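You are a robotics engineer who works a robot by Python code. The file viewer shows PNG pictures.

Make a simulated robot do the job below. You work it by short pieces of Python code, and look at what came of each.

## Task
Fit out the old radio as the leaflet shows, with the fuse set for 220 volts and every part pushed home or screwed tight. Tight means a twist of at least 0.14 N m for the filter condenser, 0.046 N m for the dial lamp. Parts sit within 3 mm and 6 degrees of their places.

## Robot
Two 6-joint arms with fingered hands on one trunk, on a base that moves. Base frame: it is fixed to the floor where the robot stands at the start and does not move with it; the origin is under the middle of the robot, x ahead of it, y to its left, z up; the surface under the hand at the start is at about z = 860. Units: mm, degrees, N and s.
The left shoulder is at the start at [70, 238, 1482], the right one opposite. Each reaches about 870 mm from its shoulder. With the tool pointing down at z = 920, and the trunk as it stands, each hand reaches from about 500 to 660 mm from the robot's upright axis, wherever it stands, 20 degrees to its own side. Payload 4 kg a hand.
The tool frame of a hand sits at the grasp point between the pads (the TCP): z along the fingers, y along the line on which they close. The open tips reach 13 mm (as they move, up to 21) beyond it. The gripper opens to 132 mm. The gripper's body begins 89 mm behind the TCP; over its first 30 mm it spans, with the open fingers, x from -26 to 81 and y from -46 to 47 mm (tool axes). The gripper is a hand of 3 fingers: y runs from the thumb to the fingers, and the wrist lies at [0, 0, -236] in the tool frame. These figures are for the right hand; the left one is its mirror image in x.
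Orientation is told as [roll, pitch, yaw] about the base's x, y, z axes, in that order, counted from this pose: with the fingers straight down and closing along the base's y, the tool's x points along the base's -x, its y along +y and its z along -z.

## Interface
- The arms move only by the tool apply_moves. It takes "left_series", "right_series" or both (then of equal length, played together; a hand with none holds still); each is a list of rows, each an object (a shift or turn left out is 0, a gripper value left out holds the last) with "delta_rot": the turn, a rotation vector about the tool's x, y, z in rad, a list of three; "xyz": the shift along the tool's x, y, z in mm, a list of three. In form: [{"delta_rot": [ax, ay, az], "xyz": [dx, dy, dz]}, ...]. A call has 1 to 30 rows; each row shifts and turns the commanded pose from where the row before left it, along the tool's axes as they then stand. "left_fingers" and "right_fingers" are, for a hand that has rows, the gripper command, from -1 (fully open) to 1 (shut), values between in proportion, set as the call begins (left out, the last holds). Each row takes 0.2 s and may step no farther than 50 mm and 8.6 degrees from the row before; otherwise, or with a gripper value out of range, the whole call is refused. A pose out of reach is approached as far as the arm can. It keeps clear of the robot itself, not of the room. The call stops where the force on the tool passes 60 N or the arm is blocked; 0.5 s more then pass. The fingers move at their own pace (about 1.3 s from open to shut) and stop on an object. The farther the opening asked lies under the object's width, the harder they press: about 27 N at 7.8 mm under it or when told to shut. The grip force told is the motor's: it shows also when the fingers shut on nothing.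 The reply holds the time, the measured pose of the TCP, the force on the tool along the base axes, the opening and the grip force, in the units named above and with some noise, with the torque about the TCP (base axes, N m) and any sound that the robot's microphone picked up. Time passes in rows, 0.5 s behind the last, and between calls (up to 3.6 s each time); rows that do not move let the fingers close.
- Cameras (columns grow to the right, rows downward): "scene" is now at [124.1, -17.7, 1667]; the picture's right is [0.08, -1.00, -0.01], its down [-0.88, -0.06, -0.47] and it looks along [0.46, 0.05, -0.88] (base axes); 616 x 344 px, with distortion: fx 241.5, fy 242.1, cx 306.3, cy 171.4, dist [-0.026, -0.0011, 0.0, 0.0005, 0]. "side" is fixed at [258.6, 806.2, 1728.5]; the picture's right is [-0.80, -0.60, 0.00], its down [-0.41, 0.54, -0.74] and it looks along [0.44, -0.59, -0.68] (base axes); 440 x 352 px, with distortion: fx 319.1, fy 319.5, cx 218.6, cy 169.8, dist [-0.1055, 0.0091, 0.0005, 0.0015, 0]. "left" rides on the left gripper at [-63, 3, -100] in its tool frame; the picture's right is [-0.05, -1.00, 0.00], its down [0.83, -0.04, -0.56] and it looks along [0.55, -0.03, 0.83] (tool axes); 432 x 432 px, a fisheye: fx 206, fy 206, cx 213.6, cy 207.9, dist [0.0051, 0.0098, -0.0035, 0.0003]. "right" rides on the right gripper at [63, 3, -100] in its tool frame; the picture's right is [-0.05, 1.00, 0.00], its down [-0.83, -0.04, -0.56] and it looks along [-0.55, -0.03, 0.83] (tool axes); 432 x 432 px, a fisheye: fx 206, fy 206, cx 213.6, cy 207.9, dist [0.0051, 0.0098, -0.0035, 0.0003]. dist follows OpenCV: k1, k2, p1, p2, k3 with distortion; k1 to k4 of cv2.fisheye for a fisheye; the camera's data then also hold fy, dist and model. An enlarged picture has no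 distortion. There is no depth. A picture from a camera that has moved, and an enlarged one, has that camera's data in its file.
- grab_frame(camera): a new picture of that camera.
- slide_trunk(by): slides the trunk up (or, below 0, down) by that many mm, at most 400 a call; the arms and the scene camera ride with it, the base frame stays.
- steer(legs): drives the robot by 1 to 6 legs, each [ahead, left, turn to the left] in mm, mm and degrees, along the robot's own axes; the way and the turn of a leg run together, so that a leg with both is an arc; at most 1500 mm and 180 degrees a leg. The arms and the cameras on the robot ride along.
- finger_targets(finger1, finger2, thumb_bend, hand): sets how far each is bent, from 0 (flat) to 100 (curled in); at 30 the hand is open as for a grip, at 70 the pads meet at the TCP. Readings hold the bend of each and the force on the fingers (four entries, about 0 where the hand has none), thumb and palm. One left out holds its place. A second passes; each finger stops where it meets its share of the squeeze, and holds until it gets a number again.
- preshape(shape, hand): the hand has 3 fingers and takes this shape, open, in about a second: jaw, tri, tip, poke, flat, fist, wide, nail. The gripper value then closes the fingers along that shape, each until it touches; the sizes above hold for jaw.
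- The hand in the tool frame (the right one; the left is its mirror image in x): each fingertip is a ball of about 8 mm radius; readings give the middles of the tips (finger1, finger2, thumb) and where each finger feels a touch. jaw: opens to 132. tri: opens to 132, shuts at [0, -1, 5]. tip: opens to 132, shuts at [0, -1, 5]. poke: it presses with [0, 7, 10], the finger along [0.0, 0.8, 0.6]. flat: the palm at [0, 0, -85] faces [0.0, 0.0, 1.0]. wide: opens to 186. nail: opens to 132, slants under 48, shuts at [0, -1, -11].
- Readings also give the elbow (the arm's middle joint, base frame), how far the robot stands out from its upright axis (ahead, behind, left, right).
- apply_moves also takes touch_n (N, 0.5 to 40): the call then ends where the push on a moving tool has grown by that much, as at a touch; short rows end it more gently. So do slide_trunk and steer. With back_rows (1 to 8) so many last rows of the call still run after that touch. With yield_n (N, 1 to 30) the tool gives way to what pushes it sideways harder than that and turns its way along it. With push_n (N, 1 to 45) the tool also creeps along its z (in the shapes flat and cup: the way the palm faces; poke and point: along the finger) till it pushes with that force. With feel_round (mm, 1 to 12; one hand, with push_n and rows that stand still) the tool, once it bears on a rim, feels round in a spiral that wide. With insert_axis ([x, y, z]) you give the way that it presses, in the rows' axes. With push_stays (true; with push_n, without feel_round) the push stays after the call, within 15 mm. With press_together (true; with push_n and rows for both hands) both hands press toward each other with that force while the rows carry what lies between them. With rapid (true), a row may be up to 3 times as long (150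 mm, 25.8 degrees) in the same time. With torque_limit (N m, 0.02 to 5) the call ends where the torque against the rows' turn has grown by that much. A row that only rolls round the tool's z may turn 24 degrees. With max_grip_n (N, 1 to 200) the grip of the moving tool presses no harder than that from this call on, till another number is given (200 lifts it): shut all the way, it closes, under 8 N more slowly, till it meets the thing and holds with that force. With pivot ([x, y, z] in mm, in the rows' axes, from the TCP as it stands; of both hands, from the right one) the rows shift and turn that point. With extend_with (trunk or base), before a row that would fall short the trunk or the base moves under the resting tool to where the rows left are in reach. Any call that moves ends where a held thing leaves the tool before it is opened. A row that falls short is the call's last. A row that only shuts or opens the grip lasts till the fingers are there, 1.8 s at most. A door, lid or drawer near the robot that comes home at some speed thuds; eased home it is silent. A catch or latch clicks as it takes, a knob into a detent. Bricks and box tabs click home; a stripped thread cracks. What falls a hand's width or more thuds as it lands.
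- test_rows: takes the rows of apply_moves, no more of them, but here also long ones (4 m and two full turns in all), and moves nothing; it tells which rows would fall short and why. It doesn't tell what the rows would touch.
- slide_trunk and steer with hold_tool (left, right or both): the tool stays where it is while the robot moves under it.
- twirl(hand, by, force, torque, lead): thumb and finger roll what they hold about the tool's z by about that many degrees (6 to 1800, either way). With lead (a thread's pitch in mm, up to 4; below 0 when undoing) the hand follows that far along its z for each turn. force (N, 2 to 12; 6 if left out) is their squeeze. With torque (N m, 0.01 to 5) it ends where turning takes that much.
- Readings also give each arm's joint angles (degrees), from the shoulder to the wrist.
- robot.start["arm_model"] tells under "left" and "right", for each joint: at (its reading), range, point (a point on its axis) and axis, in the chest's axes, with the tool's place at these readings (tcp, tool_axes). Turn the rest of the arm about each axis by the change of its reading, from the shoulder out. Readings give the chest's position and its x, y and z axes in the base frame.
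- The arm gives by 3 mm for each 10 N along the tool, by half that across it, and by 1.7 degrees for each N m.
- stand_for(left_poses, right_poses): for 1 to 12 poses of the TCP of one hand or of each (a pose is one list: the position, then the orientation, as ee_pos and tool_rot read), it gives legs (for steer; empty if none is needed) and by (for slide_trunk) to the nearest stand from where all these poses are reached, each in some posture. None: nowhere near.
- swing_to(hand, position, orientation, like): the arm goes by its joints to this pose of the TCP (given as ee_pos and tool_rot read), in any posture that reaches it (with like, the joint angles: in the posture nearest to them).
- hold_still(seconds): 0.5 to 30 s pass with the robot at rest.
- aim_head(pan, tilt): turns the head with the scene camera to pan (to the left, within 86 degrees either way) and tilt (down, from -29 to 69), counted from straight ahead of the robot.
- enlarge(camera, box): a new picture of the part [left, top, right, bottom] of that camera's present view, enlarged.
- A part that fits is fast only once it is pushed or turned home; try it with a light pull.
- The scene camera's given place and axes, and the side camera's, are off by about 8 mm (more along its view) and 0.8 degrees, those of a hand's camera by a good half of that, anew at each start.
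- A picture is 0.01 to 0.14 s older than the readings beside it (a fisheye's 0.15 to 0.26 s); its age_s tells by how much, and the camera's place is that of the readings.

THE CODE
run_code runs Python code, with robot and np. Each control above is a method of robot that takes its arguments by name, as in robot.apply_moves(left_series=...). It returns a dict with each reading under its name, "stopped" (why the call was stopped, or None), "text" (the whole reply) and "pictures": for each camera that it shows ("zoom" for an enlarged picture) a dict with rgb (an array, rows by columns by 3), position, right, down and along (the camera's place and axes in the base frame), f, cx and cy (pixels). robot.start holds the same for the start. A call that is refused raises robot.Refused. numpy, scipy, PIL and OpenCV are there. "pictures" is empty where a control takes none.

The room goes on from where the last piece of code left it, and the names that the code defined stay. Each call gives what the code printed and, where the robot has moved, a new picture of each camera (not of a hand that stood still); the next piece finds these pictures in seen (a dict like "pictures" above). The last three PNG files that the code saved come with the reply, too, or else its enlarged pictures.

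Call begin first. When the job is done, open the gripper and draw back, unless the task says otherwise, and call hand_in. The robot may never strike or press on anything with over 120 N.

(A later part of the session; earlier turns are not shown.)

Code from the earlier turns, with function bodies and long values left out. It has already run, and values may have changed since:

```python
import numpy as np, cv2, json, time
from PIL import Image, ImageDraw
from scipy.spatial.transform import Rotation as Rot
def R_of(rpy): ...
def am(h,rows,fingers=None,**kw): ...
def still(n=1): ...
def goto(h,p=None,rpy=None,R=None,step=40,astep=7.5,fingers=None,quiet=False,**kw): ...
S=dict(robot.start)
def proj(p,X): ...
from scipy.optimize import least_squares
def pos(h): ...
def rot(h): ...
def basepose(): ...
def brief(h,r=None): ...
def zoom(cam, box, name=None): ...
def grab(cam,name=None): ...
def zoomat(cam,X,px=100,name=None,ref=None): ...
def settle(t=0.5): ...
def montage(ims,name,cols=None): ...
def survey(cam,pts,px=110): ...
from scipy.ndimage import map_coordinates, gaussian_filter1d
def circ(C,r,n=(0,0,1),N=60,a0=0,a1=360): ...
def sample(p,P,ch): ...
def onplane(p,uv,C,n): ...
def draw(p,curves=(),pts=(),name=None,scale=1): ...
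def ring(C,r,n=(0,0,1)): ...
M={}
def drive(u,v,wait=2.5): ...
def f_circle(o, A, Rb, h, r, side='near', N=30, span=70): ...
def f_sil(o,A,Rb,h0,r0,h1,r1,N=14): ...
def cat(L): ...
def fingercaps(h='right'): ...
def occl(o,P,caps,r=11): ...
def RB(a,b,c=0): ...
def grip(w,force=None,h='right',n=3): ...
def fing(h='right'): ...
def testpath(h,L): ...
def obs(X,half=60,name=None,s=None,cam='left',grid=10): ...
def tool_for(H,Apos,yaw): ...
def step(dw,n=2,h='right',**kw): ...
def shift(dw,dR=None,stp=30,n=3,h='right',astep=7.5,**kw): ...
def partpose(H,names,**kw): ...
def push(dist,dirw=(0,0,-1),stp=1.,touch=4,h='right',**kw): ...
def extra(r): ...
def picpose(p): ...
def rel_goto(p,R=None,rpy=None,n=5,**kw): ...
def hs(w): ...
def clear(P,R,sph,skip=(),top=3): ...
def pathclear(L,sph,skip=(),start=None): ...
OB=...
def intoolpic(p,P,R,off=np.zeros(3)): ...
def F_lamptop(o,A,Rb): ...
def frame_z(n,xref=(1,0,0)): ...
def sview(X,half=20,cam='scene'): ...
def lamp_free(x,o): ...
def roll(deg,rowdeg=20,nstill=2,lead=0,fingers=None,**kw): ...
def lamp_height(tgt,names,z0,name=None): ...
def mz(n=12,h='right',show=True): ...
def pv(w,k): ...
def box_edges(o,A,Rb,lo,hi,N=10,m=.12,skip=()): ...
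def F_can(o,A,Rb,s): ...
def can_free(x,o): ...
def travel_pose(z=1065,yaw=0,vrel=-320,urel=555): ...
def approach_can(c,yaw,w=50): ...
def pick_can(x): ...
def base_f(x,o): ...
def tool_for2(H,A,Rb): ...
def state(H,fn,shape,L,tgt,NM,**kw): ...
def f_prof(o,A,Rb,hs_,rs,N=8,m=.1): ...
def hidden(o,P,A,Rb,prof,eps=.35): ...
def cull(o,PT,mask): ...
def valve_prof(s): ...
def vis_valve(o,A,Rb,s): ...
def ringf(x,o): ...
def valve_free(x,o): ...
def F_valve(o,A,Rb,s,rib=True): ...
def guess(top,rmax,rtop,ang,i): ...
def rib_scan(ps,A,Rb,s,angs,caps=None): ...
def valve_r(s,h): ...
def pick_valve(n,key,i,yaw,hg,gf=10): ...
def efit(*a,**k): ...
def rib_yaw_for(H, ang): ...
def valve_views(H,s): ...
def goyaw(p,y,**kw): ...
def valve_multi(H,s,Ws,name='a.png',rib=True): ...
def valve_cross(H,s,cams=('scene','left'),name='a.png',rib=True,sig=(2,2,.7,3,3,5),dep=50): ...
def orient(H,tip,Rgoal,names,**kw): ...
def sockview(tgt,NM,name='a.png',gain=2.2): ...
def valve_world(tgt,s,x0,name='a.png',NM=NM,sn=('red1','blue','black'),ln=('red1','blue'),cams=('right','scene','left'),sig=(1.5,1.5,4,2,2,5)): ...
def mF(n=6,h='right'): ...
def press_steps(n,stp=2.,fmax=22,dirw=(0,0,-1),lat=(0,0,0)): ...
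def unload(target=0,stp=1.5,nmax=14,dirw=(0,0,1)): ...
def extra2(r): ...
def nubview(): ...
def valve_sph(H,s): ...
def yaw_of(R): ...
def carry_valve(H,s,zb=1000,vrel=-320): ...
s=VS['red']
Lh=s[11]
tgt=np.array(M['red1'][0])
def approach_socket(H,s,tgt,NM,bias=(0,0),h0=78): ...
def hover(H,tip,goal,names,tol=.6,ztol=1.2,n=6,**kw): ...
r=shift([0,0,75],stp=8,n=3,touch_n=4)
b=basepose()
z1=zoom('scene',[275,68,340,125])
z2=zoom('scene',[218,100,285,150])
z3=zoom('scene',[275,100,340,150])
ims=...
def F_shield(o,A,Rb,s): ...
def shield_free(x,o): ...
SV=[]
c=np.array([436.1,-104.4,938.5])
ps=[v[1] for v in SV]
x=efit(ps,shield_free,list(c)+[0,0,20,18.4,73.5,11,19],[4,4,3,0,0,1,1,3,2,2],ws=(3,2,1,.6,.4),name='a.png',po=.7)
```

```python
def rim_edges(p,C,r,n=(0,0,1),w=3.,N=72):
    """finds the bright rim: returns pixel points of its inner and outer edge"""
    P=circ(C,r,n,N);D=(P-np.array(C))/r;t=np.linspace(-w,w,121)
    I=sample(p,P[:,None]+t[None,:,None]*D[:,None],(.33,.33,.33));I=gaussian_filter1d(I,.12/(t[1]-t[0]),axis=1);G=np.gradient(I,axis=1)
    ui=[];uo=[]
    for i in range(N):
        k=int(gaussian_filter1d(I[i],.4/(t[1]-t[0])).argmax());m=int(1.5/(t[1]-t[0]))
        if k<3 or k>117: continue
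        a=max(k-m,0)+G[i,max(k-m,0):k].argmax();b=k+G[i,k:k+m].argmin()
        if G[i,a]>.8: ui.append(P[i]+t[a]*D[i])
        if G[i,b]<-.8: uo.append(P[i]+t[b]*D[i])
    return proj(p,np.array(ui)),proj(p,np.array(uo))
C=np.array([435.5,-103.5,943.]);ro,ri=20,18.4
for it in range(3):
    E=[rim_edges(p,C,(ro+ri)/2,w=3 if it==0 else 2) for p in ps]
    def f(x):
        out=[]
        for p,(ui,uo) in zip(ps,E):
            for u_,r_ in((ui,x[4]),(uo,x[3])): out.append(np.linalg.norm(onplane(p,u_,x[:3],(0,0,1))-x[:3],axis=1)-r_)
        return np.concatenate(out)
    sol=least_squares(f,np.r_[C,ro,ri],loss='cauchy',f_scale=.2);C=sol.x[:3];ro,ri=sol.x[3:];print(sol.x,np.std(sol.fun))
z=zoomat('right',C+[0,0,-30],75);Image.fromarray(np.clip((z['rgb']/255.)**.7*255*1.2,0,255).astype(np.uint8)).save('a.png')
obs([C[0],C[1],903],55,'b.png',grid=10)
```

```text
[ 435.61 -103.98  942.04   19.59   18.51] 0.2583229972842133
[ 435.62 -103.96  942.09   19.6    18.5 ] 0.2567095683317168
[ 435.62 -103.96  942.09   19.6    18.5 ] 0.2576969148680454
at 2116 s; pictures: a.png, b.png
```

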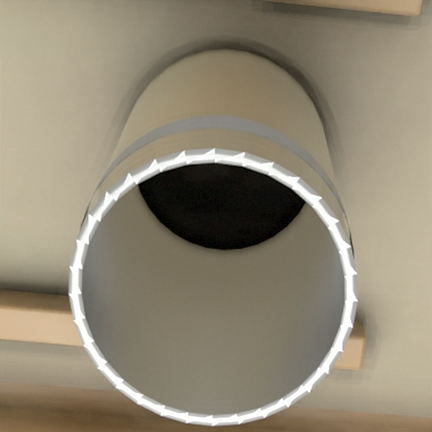

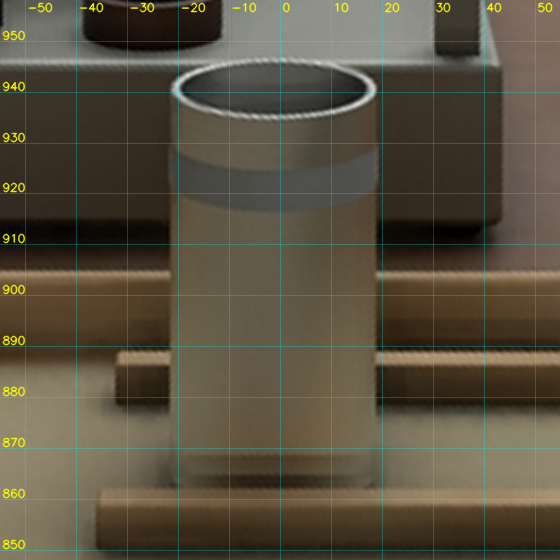

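```python
def ridge(p,C,r,n,w=2.5,N=72,caps=None,sg=.7):
    P=circ(C,r,n,N);D=(P-np.array(C))/r;t=np.linspace(-w,w,61)
    I=sample(p,P[:,None]+t[None,:,None]*D[:,None],(.33,.33,.33));I=gaussian_filter1d(I,sg/(t[1]-t[0]),axis=1,mode='nearest')
    k=I.argmax(1);i=np.arange(N);ok=(k>2)&(k<58)&(I[i,k]-np.maximum(I[:,0],I[:,-1])>8)
    if caps is not None: ok&=~occl(p['position'],P,caps,9.5)
    return proj(p,P+t[k][:,None]*D)[ok]
def rim_fit(ps,C,r,n,caps=None,fixr=True,zs=3.):
    C0_=np.array(C,float);C=C0_.copy()
    for w in (3.5,2.5,2.2):
        E=[ridge(p,C,r,n,w,caps=caps) for p in ps]
        def f(x):
            e=np.concatenate([np.linalg.norm(onplane(p,u_,x[:3],n)-x[:3],axis=1)-(r if fixr else x[3]) for p,u_ in zip(ps,E)])/.25
            return np.r_[np.sign(e)*np.sqrt(np.log1p(e*e)),((x[:3]-C0_)@n)/zs]
        sol=least_squares(f,np.r_[C,r]);C=sol.x[:3]
        if not fixr: r=sol.x[3]
    return C,r,sum(len(e) for e in E)
C,rm,n_=rim_fit(ps,C,19.05,np.array([0,0,1.]),fixr=False);print(C,rm,n_)
def F_shield(o,A,Rb,s):
    ro,ri,L,b1,b2,rb=s
    F=[f_sil(o,A,Rb,-b2-3,ro,-L+2,ro,N=14),f_circle(o,A,Rb,-L,ro,N=26,span=66),f_circle(o,A,Rb,-b1,rb,N=14,span=55),f_circle(o,A,Rb,-b2,rb,N=14,span=55)]
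    return cat(F)
def sh2(x,o): return cat([F_shield(o,x[:3],RB(x[3],x[4],0),x[5:]),f_circle(o,x[:3],np.eye(3),-x[7],x[6],'far',N=24,span=45)])
x=efit(ps,sh2,list(C)+[0,0,20,18.2,76.4,10.5,18.5,20.2],[.2,.2,.2,0,0,.5,.5,1,2,2,.3],ws=(1.5,1,.6,.4),name='a.png',po=.3,thr=.8);print(x)
```

```text
[ 435.62 -103.86  941.66] 19.211909288180724 135
efit [ 435.75 -103.94  941.76    0.      0.     20.17]
[ 435.75 -103.94  941.76    0.      0.     20.17   17.67   73.86   10.9    18.77   20.59]
at 2116 s; pictures: a.png
```

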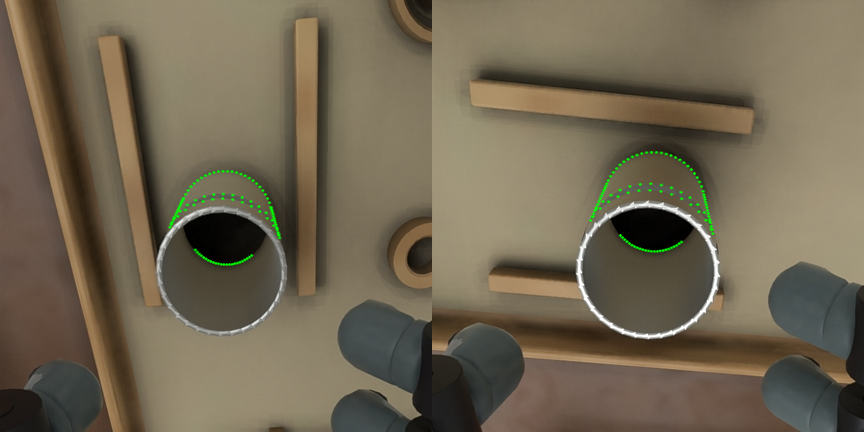

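```python
SH=np.array([20.15,18.2,75.,10.9,18.8,20.5]);RM=19.2
def shield_top(C,zs=3.):
    v=survey('right',[np.array(C)+[0,0,-10]],135);P,R=picpose(v[0])
    C,_,n=rim_fit([v[1]],C,RM,np.array([0,0,1.]),caps=fingercaps(),zs=zs);return C,P,R,v
def shield_hand(H,name='a.png',zs=1.,verbose=True):
    a,Rh=H;P,R=picpose(grab('right'));z=zoomat('right',P+R@(a+Rh@[0,0,-14]),135)
    p=intoolpic(z,*picpose(z)) if 0 else intoolpic(z,P,R);caps=(fingercaps()-P)@R
    for it in range(2):
        a,_,n=rim_fit([p],a,RM,Rh[:,2],caps=caps,zs=zs)
        x=efit([p],lambda x,o:F_shield(o,a,Rh@RB(x[0],x[1]),SH),[0,0],[3,3],ws=(2.5,1.5,.8,.5) if it==0 else (.8,.5),caps=caps,thr=.8,verbose=False)
        Rh=Rh@RB(x[0],x[1])
    if name:
        im=draw(p,[ring(a,RM,Rh[:,2])])
        for q in proj(p,F_shield(p['position'],a,Rh,SH)[0]): cv2.circle(im,(int(q[0]*16),int(q[1]*16)),12,(255,0,255),-1,cv2.LINE_AA,4)
        Image.fromarray(im).save(name)
    if verbose: print('in hand',a.round(2),'axis',(Rh[:,2]*57.3).round(2),'n',n,'bottom',(a-Rh[:,2]*SH[2]).round(2))
    return a,Rh
def pick_shield(C,yaw,key,hg=5.,gf=14):
    Rg=R_of([0,0,yaw]);off=Rg[:,1]*1.4+[0,0,hg-4.7];g=np.array(C)-off
    L=[(g+[0,0,30],Rg),(g,Rg)];t=testpath('right',L);c=pathclear(L,hs(54),skip=[key]);print(t,c);assert 'every' in t and c[0][1]>3
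    rel_goto(g+[0,0,30],Rg,stp=20);grip(54,n=2)
    for dz,nn,tol in((30,3,1.),(0,5,.6)):
        for i in range(nn):
            C,P,R,v=shield_top(C);e=C-off+[0,0,dz]-P;rv=Rot.from_matrix(Rg@R.T).as_rotvec();print(' err',e.round(2),np.degrees(rv).round(1))
            if np.linalg.norm(e[:2])<tol and abs(e[2])<(3 if dz else 1) and np.degrees(np.linalg.norm(rv))<.5 or i==nn-1: break
            shift(e*(1 if np.linalg.norm(e)>2.5 else .6),Rot.from_rotvec(rv*(np.degrees(np.linalg.norm(rv))>.25)).as_matrix(),stp=8,n=5)
        if dz:
            r=shift([0,0,-dz],stp=7,n=4,touch_n=3)
            if r['stopped']: brief('right');return
    Image.fromarray(draw(v[1],[ring(C,RM)])).save('b.png')
    H=(R.T@(C-P),R.T@np.eye(3))
    grip(None,gf,n=16);brief('right');fing()
    r=am('right',[{'xyz':[0,0,-2.5]}]*6+still(3));brief('right');extra(r);del OB[key]
    return shield_hand(H)
H=pick_shield(C,-80,'t_sh2')
obs(pos('right')+[0,0,-35],55,'c.png',grid=10)
```

```text
every row is in reach [('tray', 60.4), ('table', 63.4), ('rimR', 68.2)]
right t 2116.8 pos [ 435.4 -105.1  972.5] rot [  0.2  -0.1 -80.3] F [0.3 0.1 0. ] M [-0.01 -0.01  0.  ] w 54.9 g 0.0 stop None
   | right_mean force: [0.05, -0.03, -0.18]
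 err [-0.34  1.75 -1.58] [0.1 0.3 0.3]
 err [-0.39  0.54 -0.19] [ 0.1  0.2 -0.3]
 err [-0.17  0.62 -1.19] [ 0.   0.3 -0.2]
 err [-0.01  0.38 -0.31] [-0.  -0.4 -0.3]
right t 2126.2 pos [ 434.8 -104.2  940.2] rot [ -0.5   0.1 -79.9] F [0.1 0.4 0. ] M [0.   0.   0.03] w 33.2 g 13.9 stop None
tip w 33.2 bend [60.0, 60.0, 60.0] tips [[12.4, 23.2, 5.1], [-11.4, 24.4, 4.1], [0.3, -24.9, 4.2]] ff [6.6, 6.9, 0.0, 0.0, 13.5, 0.0] g 13.9
right t 2128.1 pos [ 435.2 -104.4  956.6] rot [ -0.5   0.1 -79.9] F [0.4 0.9 0.2] M [0.01 0.01 0.02] w 33.2 g 14.1 stop None
   | right_mean force: [0.0, 0.03, 0.0]
in hand [ 0.23  2.01 -0.73] axis [ -0.41   0.41 -57.3 ] n 46 bottom [ 0.77  1.48 74.27]
at 2128 s; pictures: scene, right, side, b.png, a.png, c.png
```

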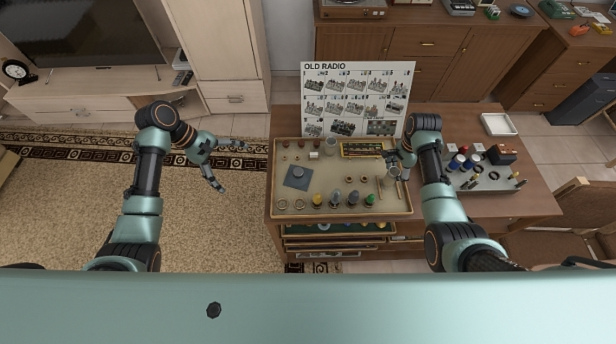

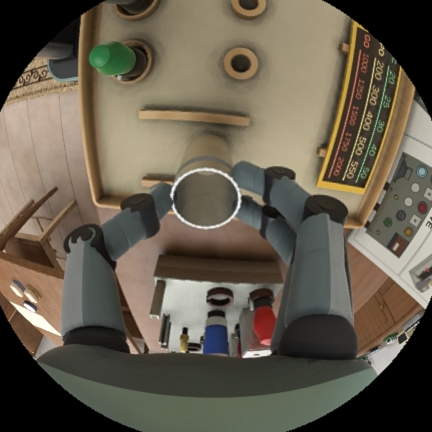

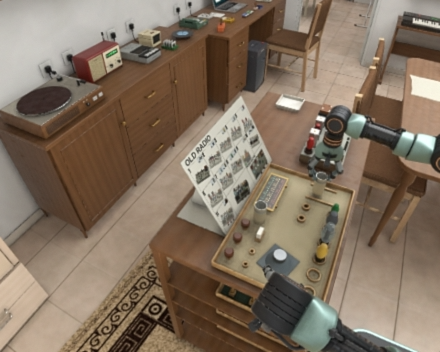

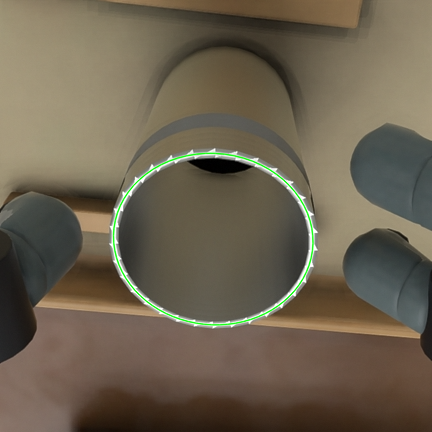

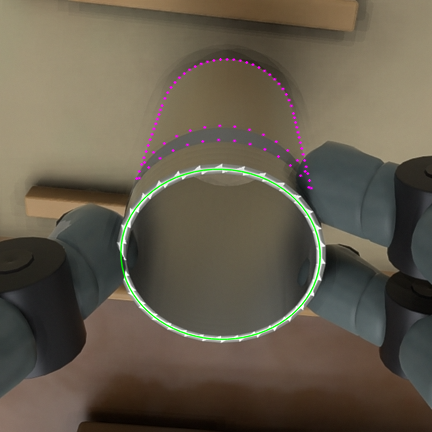

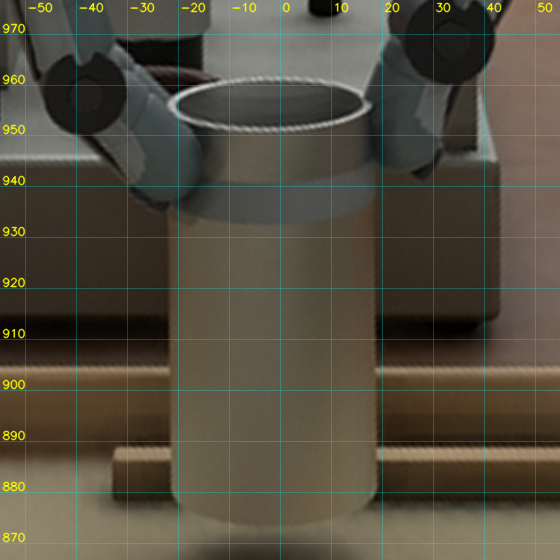

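```python
SH[2]=76.;Ls=76.
def shield_sph(H): 
    return np.array([np.r_[H[0]+H[1]@[17*np.cos(a),17*np.sin(a),-h],3.5] for h in np.arange(3,74.1,7) for a in np.linspace(0,6.283,16,endpoint=False)])
def round_orient(H,tip,names,**kw):
    A,Rb,v=partpose(H,names,verbose=False,**kw);rv=np.cross(Rb[:,2],[0,0,1.]);dR=Rot.from_rotvec(rv).as_matrix()
    lever=A+Rb@np.array(tip,float)-picpose(v[0])[0];print(' orient',np.degrees(rv).round(2))
    if np.degrees(np.linalg.norm(rv))>.3: shift(-(dR@lever-lever),dR,stp=10,n=4)
b=basepose();p=pos('right');L=[(np.r_[p[:2],1075],rot('right')),(np.array([b[0]+555,b[1]-320,1077]),rot('right'))]
print(testpath('right',L))
for q,Q in L: goto('right',q,R=Q,step=25,quiet=True)
brief('right')
drive(-45,-63)
H=shield_hand(H,name='b.png')
tgt=np.array(M['red1'][0]);NM=['red1','blue']
P,Rg=tool_for(H,tgt+[0,0,72+Ls],-80);P2,_=tool_for(H,tgt+[0,0,-11+Ls],-80)
L=[(P+[0,0,8],Rg),(P2,Rg)];t=testpath('right',L);print(t,pathclear(L,np.vstack([hs(37),shield_sph(H)]),skip=['chassis','s_red1']))
if 'every' in t:
    rel_goto(P+[0,0,8],Rg,stp=15)
    hover(H,[0,0,-Ls],tgt+[0,0,72],['blue','red1'],tol=1,ztol=2)
    H=shield_hand(H,name='a.png')
    obs(tgt+[0,0,80],60,'c.png')
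```

```text
every row is in reach
right t 2130.3 pos [ 452.2 -116.7 1077. ] rot [ -0.4   0.1 -79.8] F [ 0.8 -0.1 -0.3] M [-0.   -0.03  0.  ] w 33.2 g 14.2 stop None
base [-43.86 -70.     0.3 ]
in hand [ 0.02  1.99 -0.39] axis [ -0.39   0.42 -57.3 ] n 48 bottom [ 0.54  1.43 75.6 ]
every row is in reach [('v_red1', -1.5), ('vn_red1', 3.0), ('coilA', 13.3)]
right t 2138.6 pos [ 523.1 -274.2 1070.3] rot [  0.4  -0.3 -79.7] F [-0.7  0.1 -0.9] M [-0.02 -0.04 -0.02] w 33.2 g 14.2 stop None
   | right_mean force: [0.05, 0.05, -0.44]
 hover err [ 1.14  0.14 -8.26] tilt [-0.05 -0.06] d [ 0.4 -2.7  0.5]
 hover err [ 0.68 -1.19 -1.38] tilt [-0.09 -0.09] d [-1.3 -1.7 -0.9]
 hover err [ 0.53 -0.79  0.18] tilt [-0.12  0.09] d [-0.8 -1.6 -1.6]
in hand [ 0.09  2.04 -0.54] axis [ -0.34   0.46 -57.3 ] n 52 bottom [ 0.54  1.43 75.45]
at 2142 s; pictures: scene, right, left, side, b.png, a.png, c.png
```

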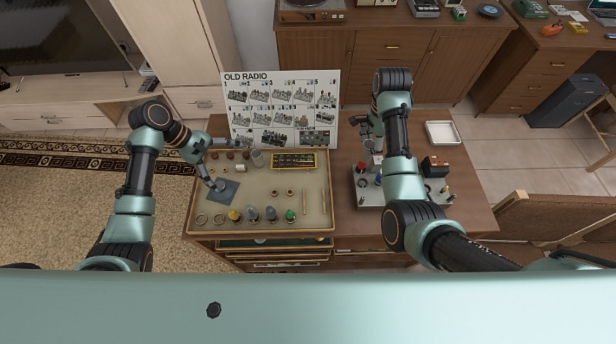

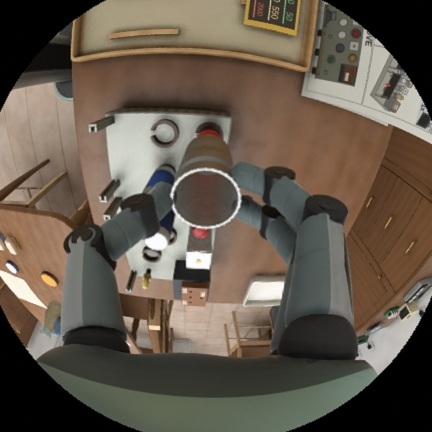

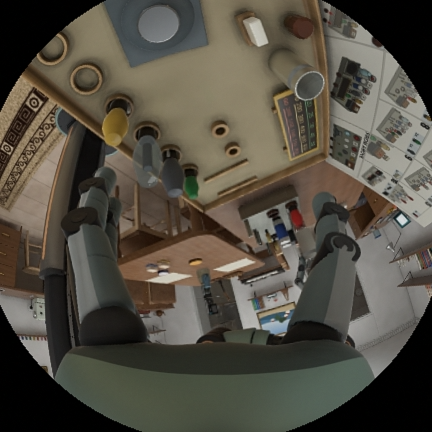

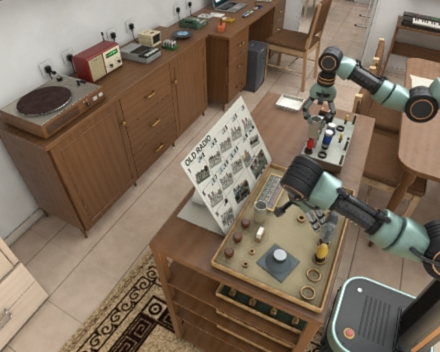

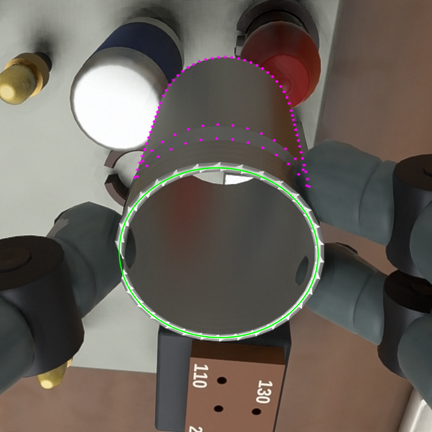

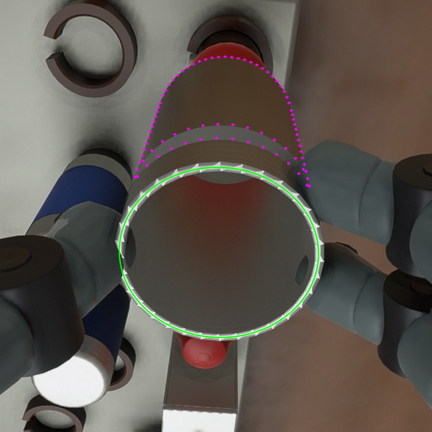

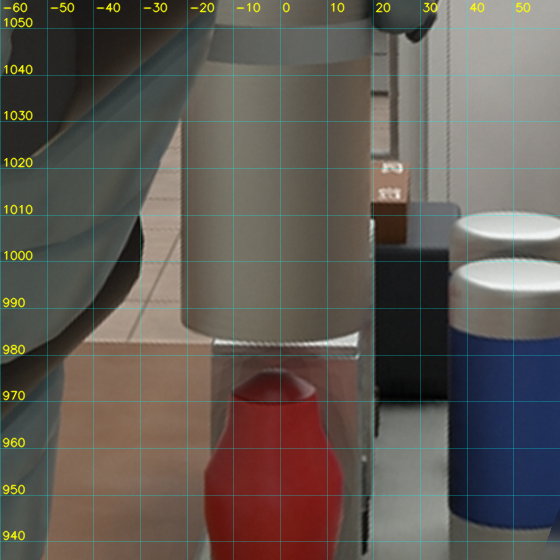

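```python
r=shift([0,0,-20],stp=4,n=4,touch_n=3);brief('right');extra(r)
hover(H,[0,0,-Ls],tgt+[0,0,52],NM,tol=.9,ztol=2)
r=shift([0,0,-35],stp=4,n=4,touch_n=3);brief('right');extra(r)
if not r['stopped']:
    H=shield_hand(H,name=None)
    hover(H,[0,0,-Ls],tgt+[0,0,16],NM,tol=.7,ztol=2)
    r=shift([0,0,-11],stp=3,n=4,touch_n=3);brief('right');extra(r)
    H=shield_hand(H,name='b.png')
    hover(H,[0,0,-Ls],tgt+[0,0,3],NM,tol=.35,ztol=1,n=8)
obs(tgt+[0,0,5],30,'c.png',grid=5)
v=sockview(tgt,NM,'a.png')
```

```text
right t 2143.8 pos [ 525.4 -274.7 1043.8] rot [  0.4  -0.3 -79.7] F [ 0.3 -0.5  0.6] M [ 0.02  0.02 -0.01] w 33.2 g 14.4 stop None
   | right_mean force: [0.09, 0.05, 0.04]
 hover err [ 0.36 -0.19 -1.03] tilt [-0.06  0.  ] d [-0.9 -1.4 -0.7]
right t 2146.6 pos [ 525.1 -275.7 1007.6] rot [  0.4  -0.3 -79.7] F [-0.9 -0.2  0.5] M [ 0.01 -0.01  0.  ] w 33.2 g 13.4 stop None
   | right_mean force: [-0.1, 0.36, -0.39]
in hand [ 0.2   2.08 -0.75] axis [ -0.3    0.49 -57.3 ] n 41 bottom [ 0.61  1.42 75.25]
 hover err [-0.03  0.21 -2.36] tilt [0.07 0.07] d [-0.7 -2.1 -0.3]
 hover err [-0.17 -0.39 -0.73] tilt [-0.03  0.11] d [-1.9 -2.   0.9]
right t 2149.9 pos [ 525.6 -274.8  996.9] rot [  0.4  -0.3 -79.7] F [ 0.7  0.8 -0.4] M [ 0.01 -0.03 -0.02] w 33.2 g 14.1 stop None
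   | right_mean force: [-0.27, -0.03, -0.19]
in hand [ 0.18  2.09 -0.63] axis [ -0.31   0.5  -57.3 ] n 36 bottom [ 0.59  1.43 75.37]
 hover err [-0.15 -0.34 -3.33] tilt [0.   0.04] d [-1.5 -1.7  0.8]
 hover err [-0.23  0.18  0.38] tilt [ 0.01 -0.02] d [-0.7 -2.3  0.5]
locate d [-0.66 -2.31  0.52] rot [-0.01  0.    0.  ] {'blue': 0.9}
at 2151 s; pictures: scene, right, side, b.png, c.png, a.png
```

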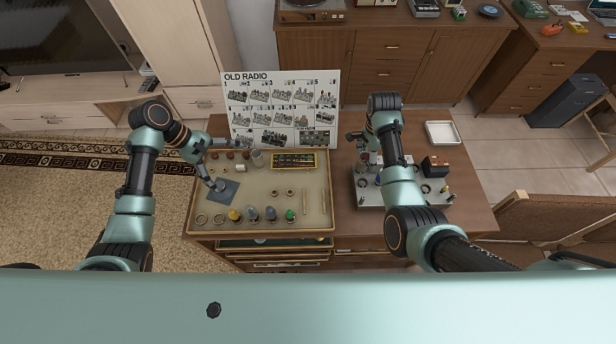

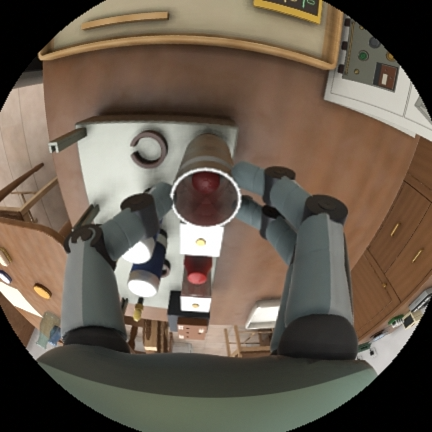

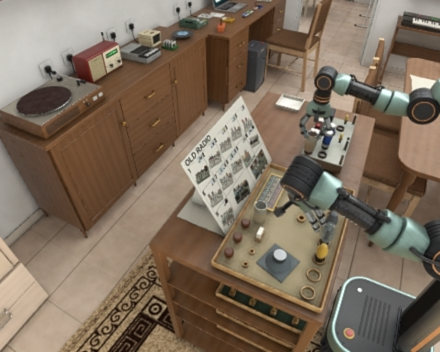

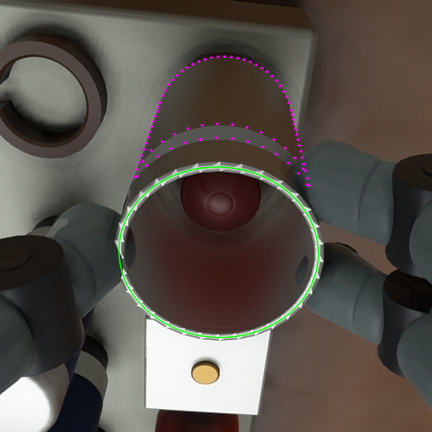

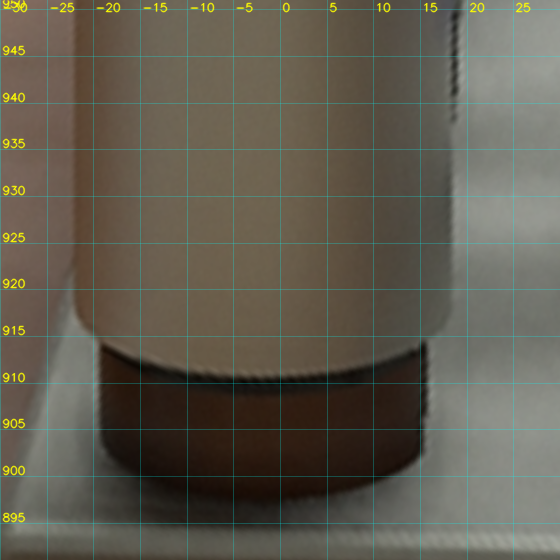

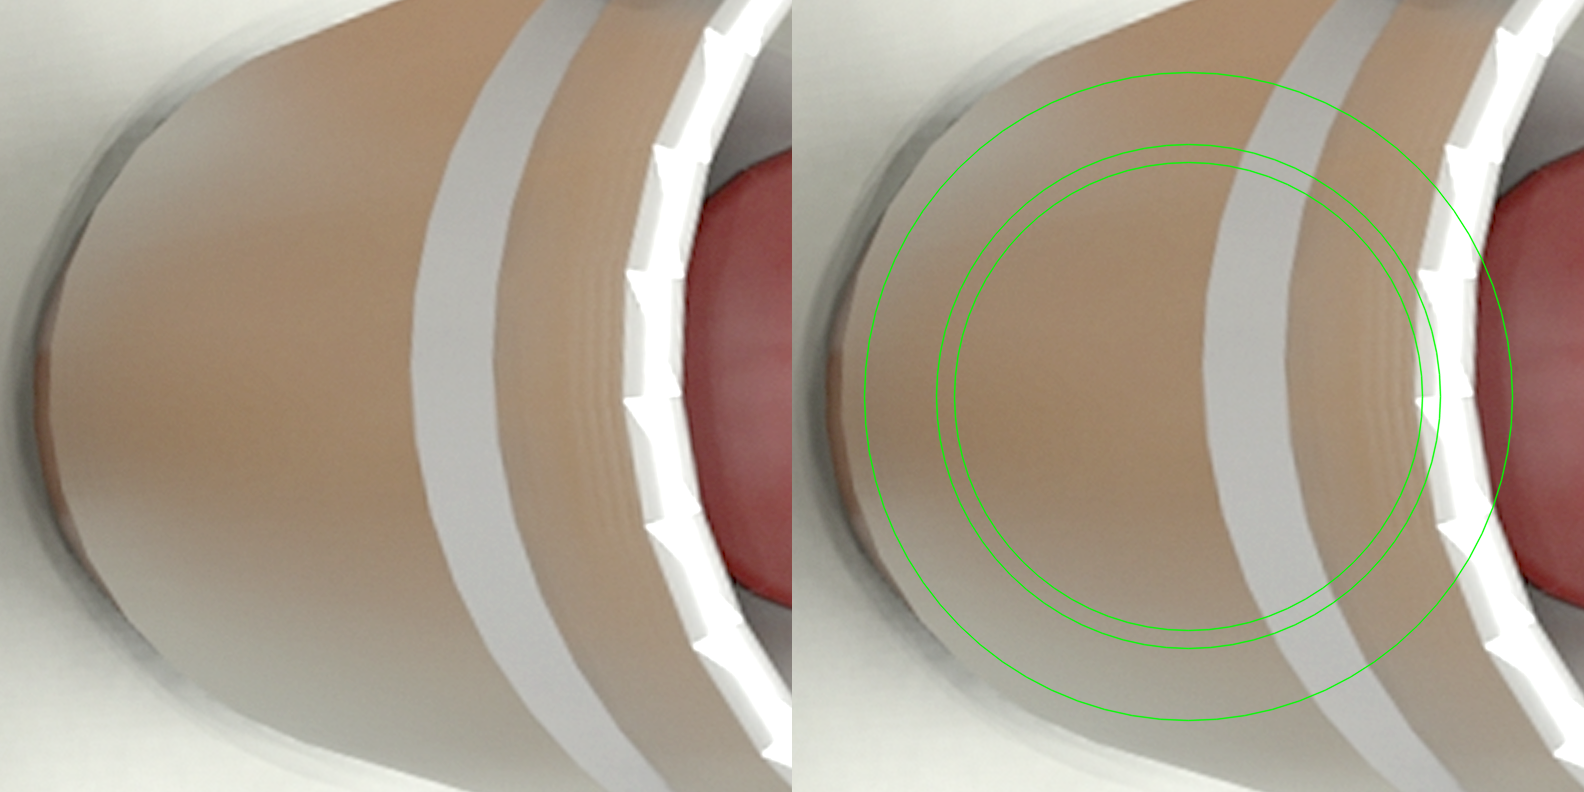

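```python
z0=pos('right')[2]
r=push(15,stp=.5,touch=4)
print('down',z0-pos('right')[2]);fing()
H=shield_hand(H,name='b.png')
A,Rb,v=partpose(H,['blue','nubA']);print(A+Rb@[0,0,-Ls]-tgt,Rb[:2,2]*57.3)
obs(tgt+[0,0,5],30,'c.png',grid=5)
```

```text
right t 2157.7 pos [ 526.3 -275.3  979.4] rot [  0.5  -0.3 -79.7] F [-0.5 -0.4  1.9] M [ 0.01  0.03 -0.02] w 33.3 g 14.2 stop None
down 13.700000000000045
tip w 33.3 bend [61.0, 60.0, 60.0] tips [[12.4, 23.2, 5.1], [-11.4, 24.4, 4.1], [0.3, -24.9, 4.2]] ff [7.3, 7.5, 0.1, 0.0, 14.1, 0.0] g 14.2
in hand [ 0.08  2.08 -0.53] axis [  0.11   0.79 -57.29] n 50 bottom [-0.07  1.03 75.46]
locate d [-1.04 -2.74  0.28] rot [-0.05  0.03  0.03] {'blue': 0.88, 'nubA': 1.0}
[  0.28  -0.86 -11.91] [0.17 0.62]
at 2158 s; pictures: scene, right, side, b.png, c.png
```

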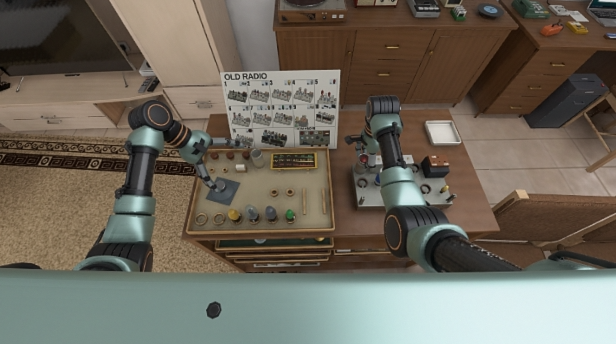

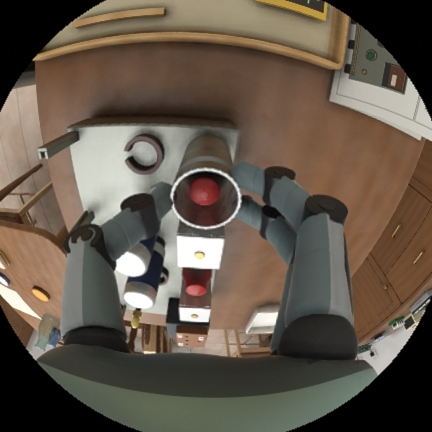

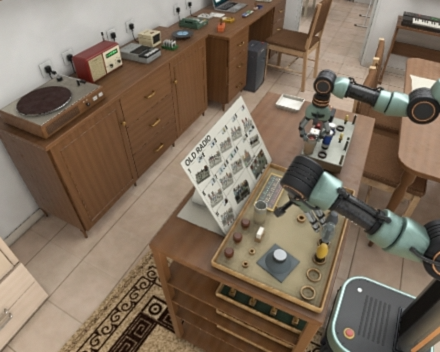

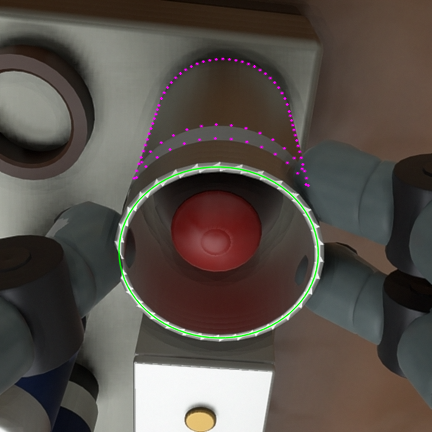

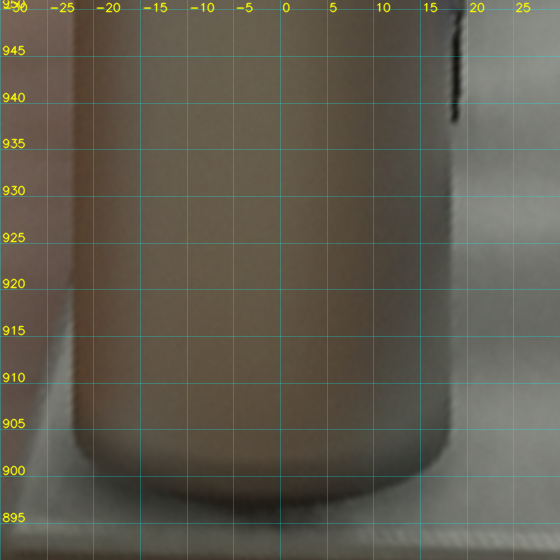

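```python
press_steps(7,2.,12.5)
H=shield_hand(H,name=None)
im1=obs(tgt+[0,0,5],30,grid=5)
unload(0.5)
z0=pos('right')[2]
for i in range(3):
    r=step([0,0,1.2],n=5);print(pos('right'),S['right_mean force']);extra2(r)
im2=obs(tgt+[0,0,5],30,grid=5);montage([im1,im2],'a.png',2)
```

```text
0 [ 526.3 -275.4  979.2] [-0.   0.6  4.7] w 33.3 [7.5, 7.6, 0.1, 0.0, 14.3]
1 [ 528.3 -275.2  978.1] [-2.2 -0.5  8.6] w 33.6 [7.1, 7.2, 0.1, 0.0, 15.9]
2 [ 528.2 -275.3  977.9] [-1.6 -0.1 10.1] w 33.7 [7.5, 7.7, 0.1, 0.0, 16.1]
3 [ 527.5 -275.5  977.2] [-1.9 -0.1 13.8] w 34.4 [7.7, 7.9, 0.0, 0.1, 16.8]
in hand [ 0.08  1.47 -2.04] axis [  0.02   1.09 -57.29] n 57 bottom [ 0.06  0.03 73.95]
 unload [ 527.4 -275.5  977.6] [-1.1  0.2  7.3]
 unload [ 527.1 -275.5  978.6] [0.  0.5 3.6]
 unload [ 526.2 -275.7  978.8] [0.2 0.3 1.7]
 unload [ 526.4 -276.1  979.1] [-0.4  0.2 -0.2]
[ 526.5  -275.09  979.9 ] [0.22, 0.03, 0.19]
[ 526.53 -275.59  981.5 ] [0.06, 0.13, -0.26]
[ 527.   -275.86  982.2 ] [0.12, -0.04, -0.13]
at 2172 s; pictures: scene, right, side, a.png
```

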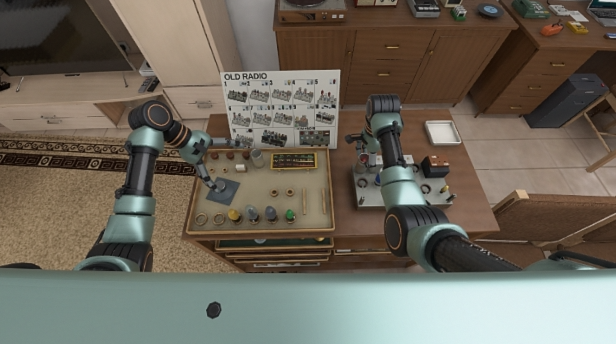

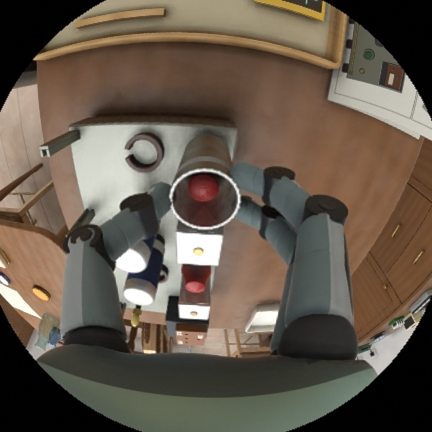

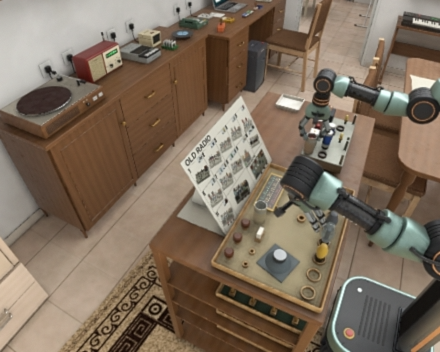

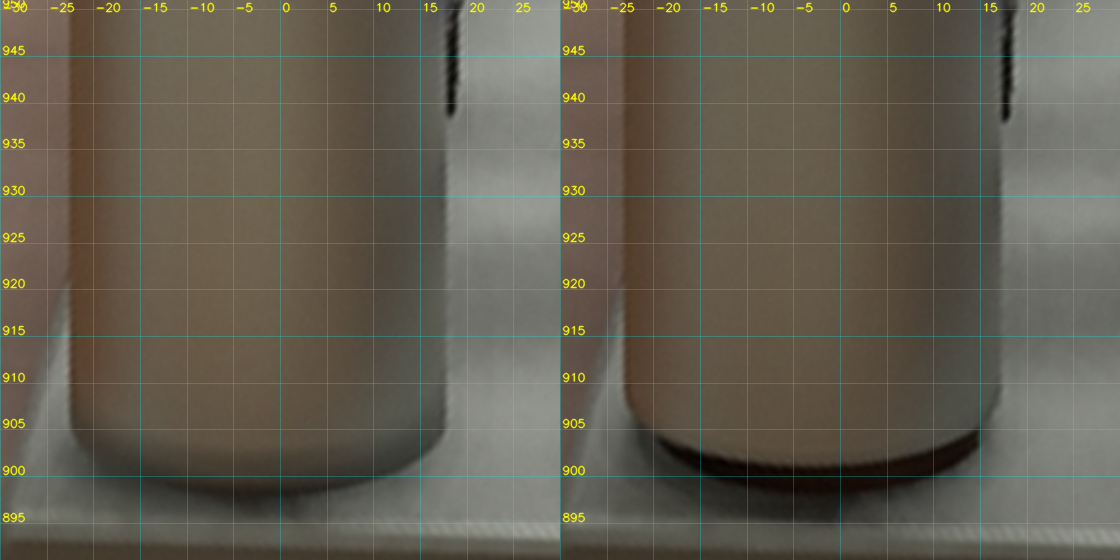

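```python
press_steps(6,1.5,5.)
unload(1.5)
grip(50,n=6);brief('right');fing()
r=shift([0,0,70],stp=8,n=3,touch_n=4);brief('right');extra(r)
OB['sh_red1']=('cyl',tgt[0],tgt[1],20.5,905,981);del OB['v_red1'];del OB['vn_red1']
obs(tgt+[0,0,30],50,'a.png',grid=10)
t2=np.array(M['red2'][0])
for y in range(-135,-60,5): 
    R=R_of([0,0,y]);P=t2+[0,0,65+0]-R[:,1]*1.8
    print(y,clear(P,R,hs(34),top=2),clear(P,R,hs(44),top=2))
for y in range(45,81,5): 
    R=R_of([0,0,y]);P=t2+[0,0,65+0]-R[:,1]*1.8
    print(y,clear(P,R,hs(34),top=2),clear(P,R,hs(44),top=2))
```

```text
0 [ 526.6 -276.3  980.4] [-0.2 -0.  -0.4] w 33.9 [7.1, 7.6, 0.0, 0.0, 13.8]
1 [ 527.  -275.5  979.6] [-0.4  0.  -0.3] w 33.7 [6.1, 7.9, 0.0, 0.0, 13.0]
2 [ 526.2 -273.9  978.6] [-0.4  0.2  0.8] w 33.7 [6.2, 7.7, 0.0, 0.1, 13.3]
3 [ 526.3 -273.6  978.4] [-0.4 -0.5  3.6] w 33.7 [6.3, 7.6, 0.1, 0.0, 13.8]
4 [ 527.7 -275.5  978.4] [-1.6 -1.1  7.4] w 33.7 [6.3, 7.6, 0.0, 0.0, 14.8]
 unload [ 526.2 -274.8  979.2] [ 0.4 -0.9  2.6]
 unload [ 526.3 -275.2  979.1] [ 0.2 -0.   1.6]
right t 2183.9 pos [ 526.6 -274.9  978.7] rot [  0.4  -0.3 -79.8] F [0.2 1.4 0.5] M [-0.01 -0.03 -0.02] w 49.6 g 0.0 stop None
tip w 49.6 bend [55.0, 55.0, 55.0] tips [[12.3, 32.7, 3.8], [-11.7, 33.6, 4.7], [0.6, -34.2, 4.4]] ff [0.0, 0.0, 0.0, 0.0, 0.1, 0.0] g 0.0
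right t 2187.4 pos [ 525.9 -274.3 1047.3] rot [  0.4  -0.3 -79.8] F [-0.   0.6 -0.2] M [ 0.    0.02 -0.02] w 49.6 g 0.1 stop None
   | right_mean force: [-0.18, -0.18, 0.28]
-135 [('coilB', -0.6), ('coilA', 5.7)] [('coilB', -3.4), ('coilA', 3.6)]
-130 [('coilB', 0.1), ('vn_red2', 7.6)] [('coilB', -2.6), ('condA', 6.1)]
-125 [('coilB', 1.0), ('vn_red2', 7.6)] [('coilB', -1.4), ('condA', 6.1)]
-120 [('coilB', 2.3), ('vn_red2', 7.6)] [('coilB', 0.7), ('condA', 6.7)]
-115 [('coilB', 3.8), ('vn_red2', 7.6)] [('coilB', 3.0), ('condA', 7.9)]
-110 [('coilB', 5.7), ('condB', 6.9)] [('condB', 5.2), ('coilB', 5.4)]
-105 [('condB', 4.5), ('vn_red2', 7.6)] [('condB', 2.3), ('coilB', 7.9)]
-100 [('condB', 2.4), ('vn_red2', 7.6)] [('condB', -0.4), ('coilB', 10.5)]
-95 [('condB', 0.6), ('vn_red2', 7.6)] [('condB', -2.6), ('vn_red2', 12.1)]
-90 [('condB', -0.9), ('vn_red2', 7.6)] [('condB', -4.4), ('vn_red2', 12.1)]
-85 [('condB', -1.8), ('vn_red2', 7.6)] [('condB', -5.8), ('vn_red2', 12.1)]
-80 [('condB', -2.3), ('vn_red2', 7.6)] [('condB', -6.5), ('vn_red2', 12.1)]
-75 [('condB', -2.2), ('vn_red2', 7.6)] [('condB', -6.4), ('coilA', 9.6)]
-70 [('condB', -1.7), ('coilA', 7.0)] [('condB', -5.6), ('coilA', 7.0)]
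-65 [('condB', -0.6), ('coilA', 5.0)] [('condB', -4.0), ('coilA', 4.5)]
45 [('coilA', -0.6), ('coilB', 5.7)] [('coilA', -3.4), ('condA', 2.4)]
50 [('coilA', 0.2), ('condB', 5.8)] [('coilA', -2.5), ('condA', 4.0)]
55 [('coilA', 1.1), ('condB', 3.0)] [('coilA', -1.3), ('condB', 2.7)]
60 [('condB', 0.3), ('coilA', 2.3)] [('condB', -0.4), ('coilA', 0.7)]
65 [('condB', -2.0), ('coilA', 3.9)] [('condB', -3.3), ('condA', 1.4)]
70 [('condB', -3.8), ('condA', 5.5)] [('condB', -5.7), ('condA', 1.3)]
75 [('condB', -5.0), ('condA', 5.8)] [('condB', -7.6), ('condA', 2.0)]
80 [('condB', -5.5), ('condA', 6.7)] [('condB', -8.5), ('condA', 3.4)]
at 2187 s; pictures: scene, right, side, a.png
```

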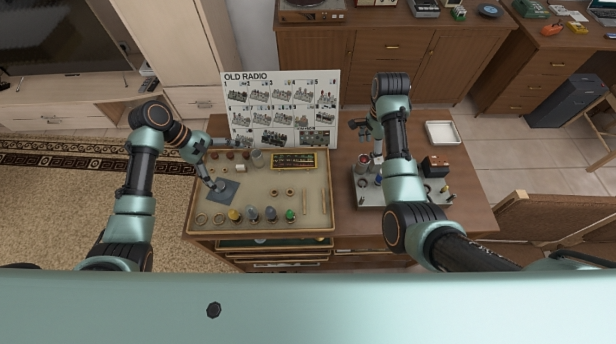

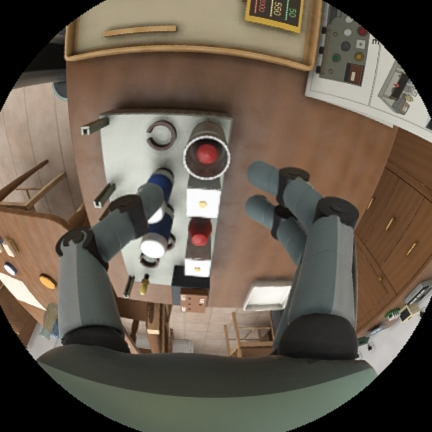

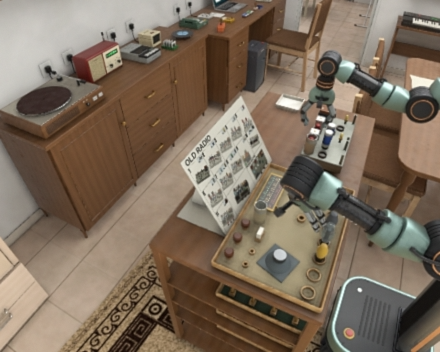

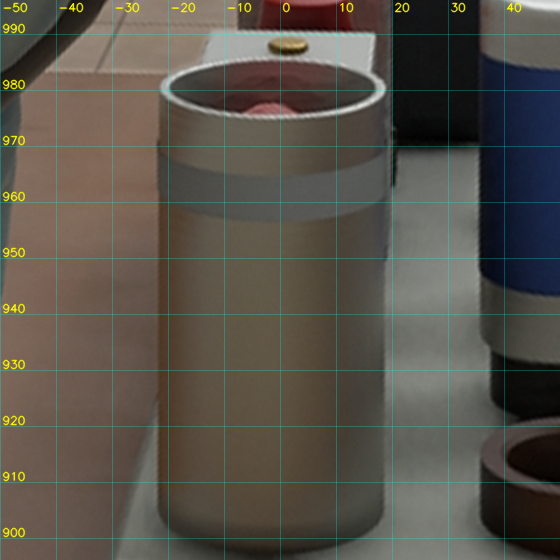

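```python
b=basepose();goyaw([b[0]+555,b[1]-320,1070],-110);brief('right')
drive(-45,340)
c=np.array([576.2,107.5,941.5]);Rg=R_of([0,0,-110])
OB['t_sh1']=('cyl',576.2,107.5,20.5,865,942)
L=[(c+[0,0,100],Rg),(c+[0,0,45],Rg),(c,Rg)];t=testpath('right',L);print(t,pathclear(L[:2],hs(54)))
if 'every' in t:
    goto('right',L[0][0],R=Rg,quiet=True);rel_goto(L[1][0],Rg)
    C,P,R,v=shield_top(c);print(C);Image.fromarray(draw(v[1],[ring(C,RM)])).save('a.png')
```

```text
right t 2188.9 pos [ 510.5 -391.3 1071.4] rot [   0.     0.1 -110.3] F [-0.6 -0.4  0.1] M [0.01 0.01 0.  ] w 49.6 g 0.1 stop None
base [-41.4  341.76  -0.2 ]
every row is in reach [('t_sh1', 34.1), ('leaflet', 81.7), ('t_k1', 82.2)]
right t 2197.2 pos [577.3 109.  988.5] rot [  -0.1   -0.1 -110.3] F [ 0.1 -0.7  0.1] M [0.   0.   0.01] w 49.4 g 0.1 stop None
   | right_mean force: [0.16, 0.29, 0.02]
[577.58 106.6  941.35]
at 2197 s; pictures: scene, right, left, side, a.png
```

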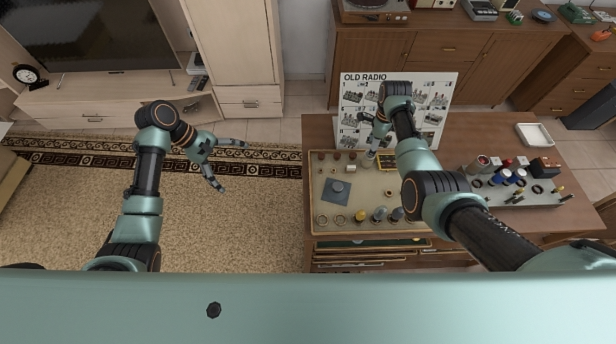

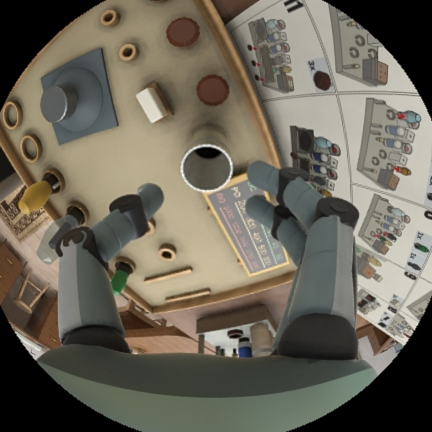

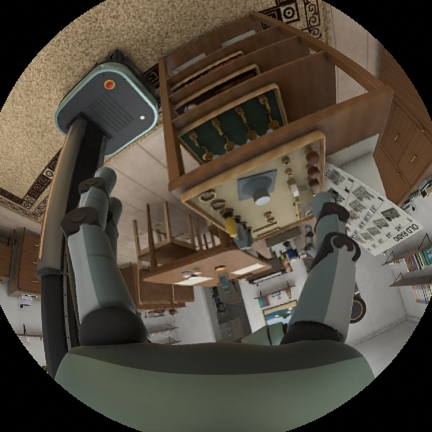

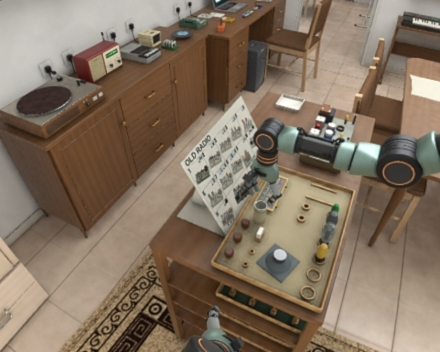

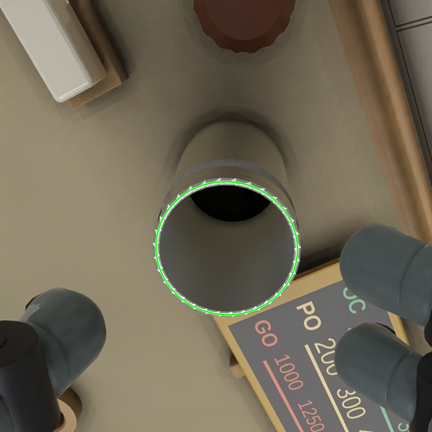

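```python
zA=zoom('right',[235,10,325,100]);zB=zoom('right',[270,110,360,200]);
montage([np.rot90(zA['rgb'],1).copy(),np.rot90(zB['rgb'],1).copy()],'c.png',2)
H=pick_shield(C,-110,'t_sh1',hg=4.5)
```

```text
every row is in reach [('t_fuse', 46.6), ('t_k1', 47.6), ('rimB', 48.3)]
right t 2198.5 pos [573.8 105.5 971.5] rot [  -0.1   -0.1 -109.8] F [-0.  -0.2  0.4] M [ 0.01  0.01 -0.01] w 49.4 g 0.2 stop None
   | right_mean force: [-0.21, 0.09, 0.06]
 err [ 1.2   1.2  -0.29] [ 0.2 -0.1 -0.3]
 err [0.01 0.75 0.85] [0.2 0.3 0.3]
 err [ 1.46  1.77 -0.29] [0.2 0.2 0.4]
 err [ 0.18  0.77 -0.53] [-0.3  0.2 -0.1]
 err [ 0.01 -0.67  0.07] [ 0.2 -0.3 -0.2]
 err [-0.17 -0.2  -0.09] [-0.1  0.1  0.2]
right t 2210.7 pos [576.3 108.1 941. ] rot [  -0.1    0.1 -110.2] F [0.3 0.1 0.8] M [-0.01 -0.02  0.05] w 34.0 g 13.7 stop None
tip w 34.0 bend [61.0, 60.0, 60.0] tips [[12.2, 23.9, 5.7], [-11.6, 25.5, 4.5], [0.1, -25.2, 4.4]] ff [5.7, 7.2, 0.0, 0.1, 12.5, 0.0] g 13.7
right t 2212.6 pos [575.6 108.6 956.1] rot [  -0.1    0.1 -110.2] F [ 0.1 -0.3 -0.5] M [-0.01  0.   -0.01] w 34.0 g 13.9 stop None
   | right_mean force: [-0.02, 0.02, -0.17]
in hand [-0.6   2.39 -0.38] axis [ -0.07   0.69 -57.3 ] n 52 bottom [-0.5   1.47 75.61]
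at 2213 s; pictures: scene, right, side, c.png, b.png, a.png
```

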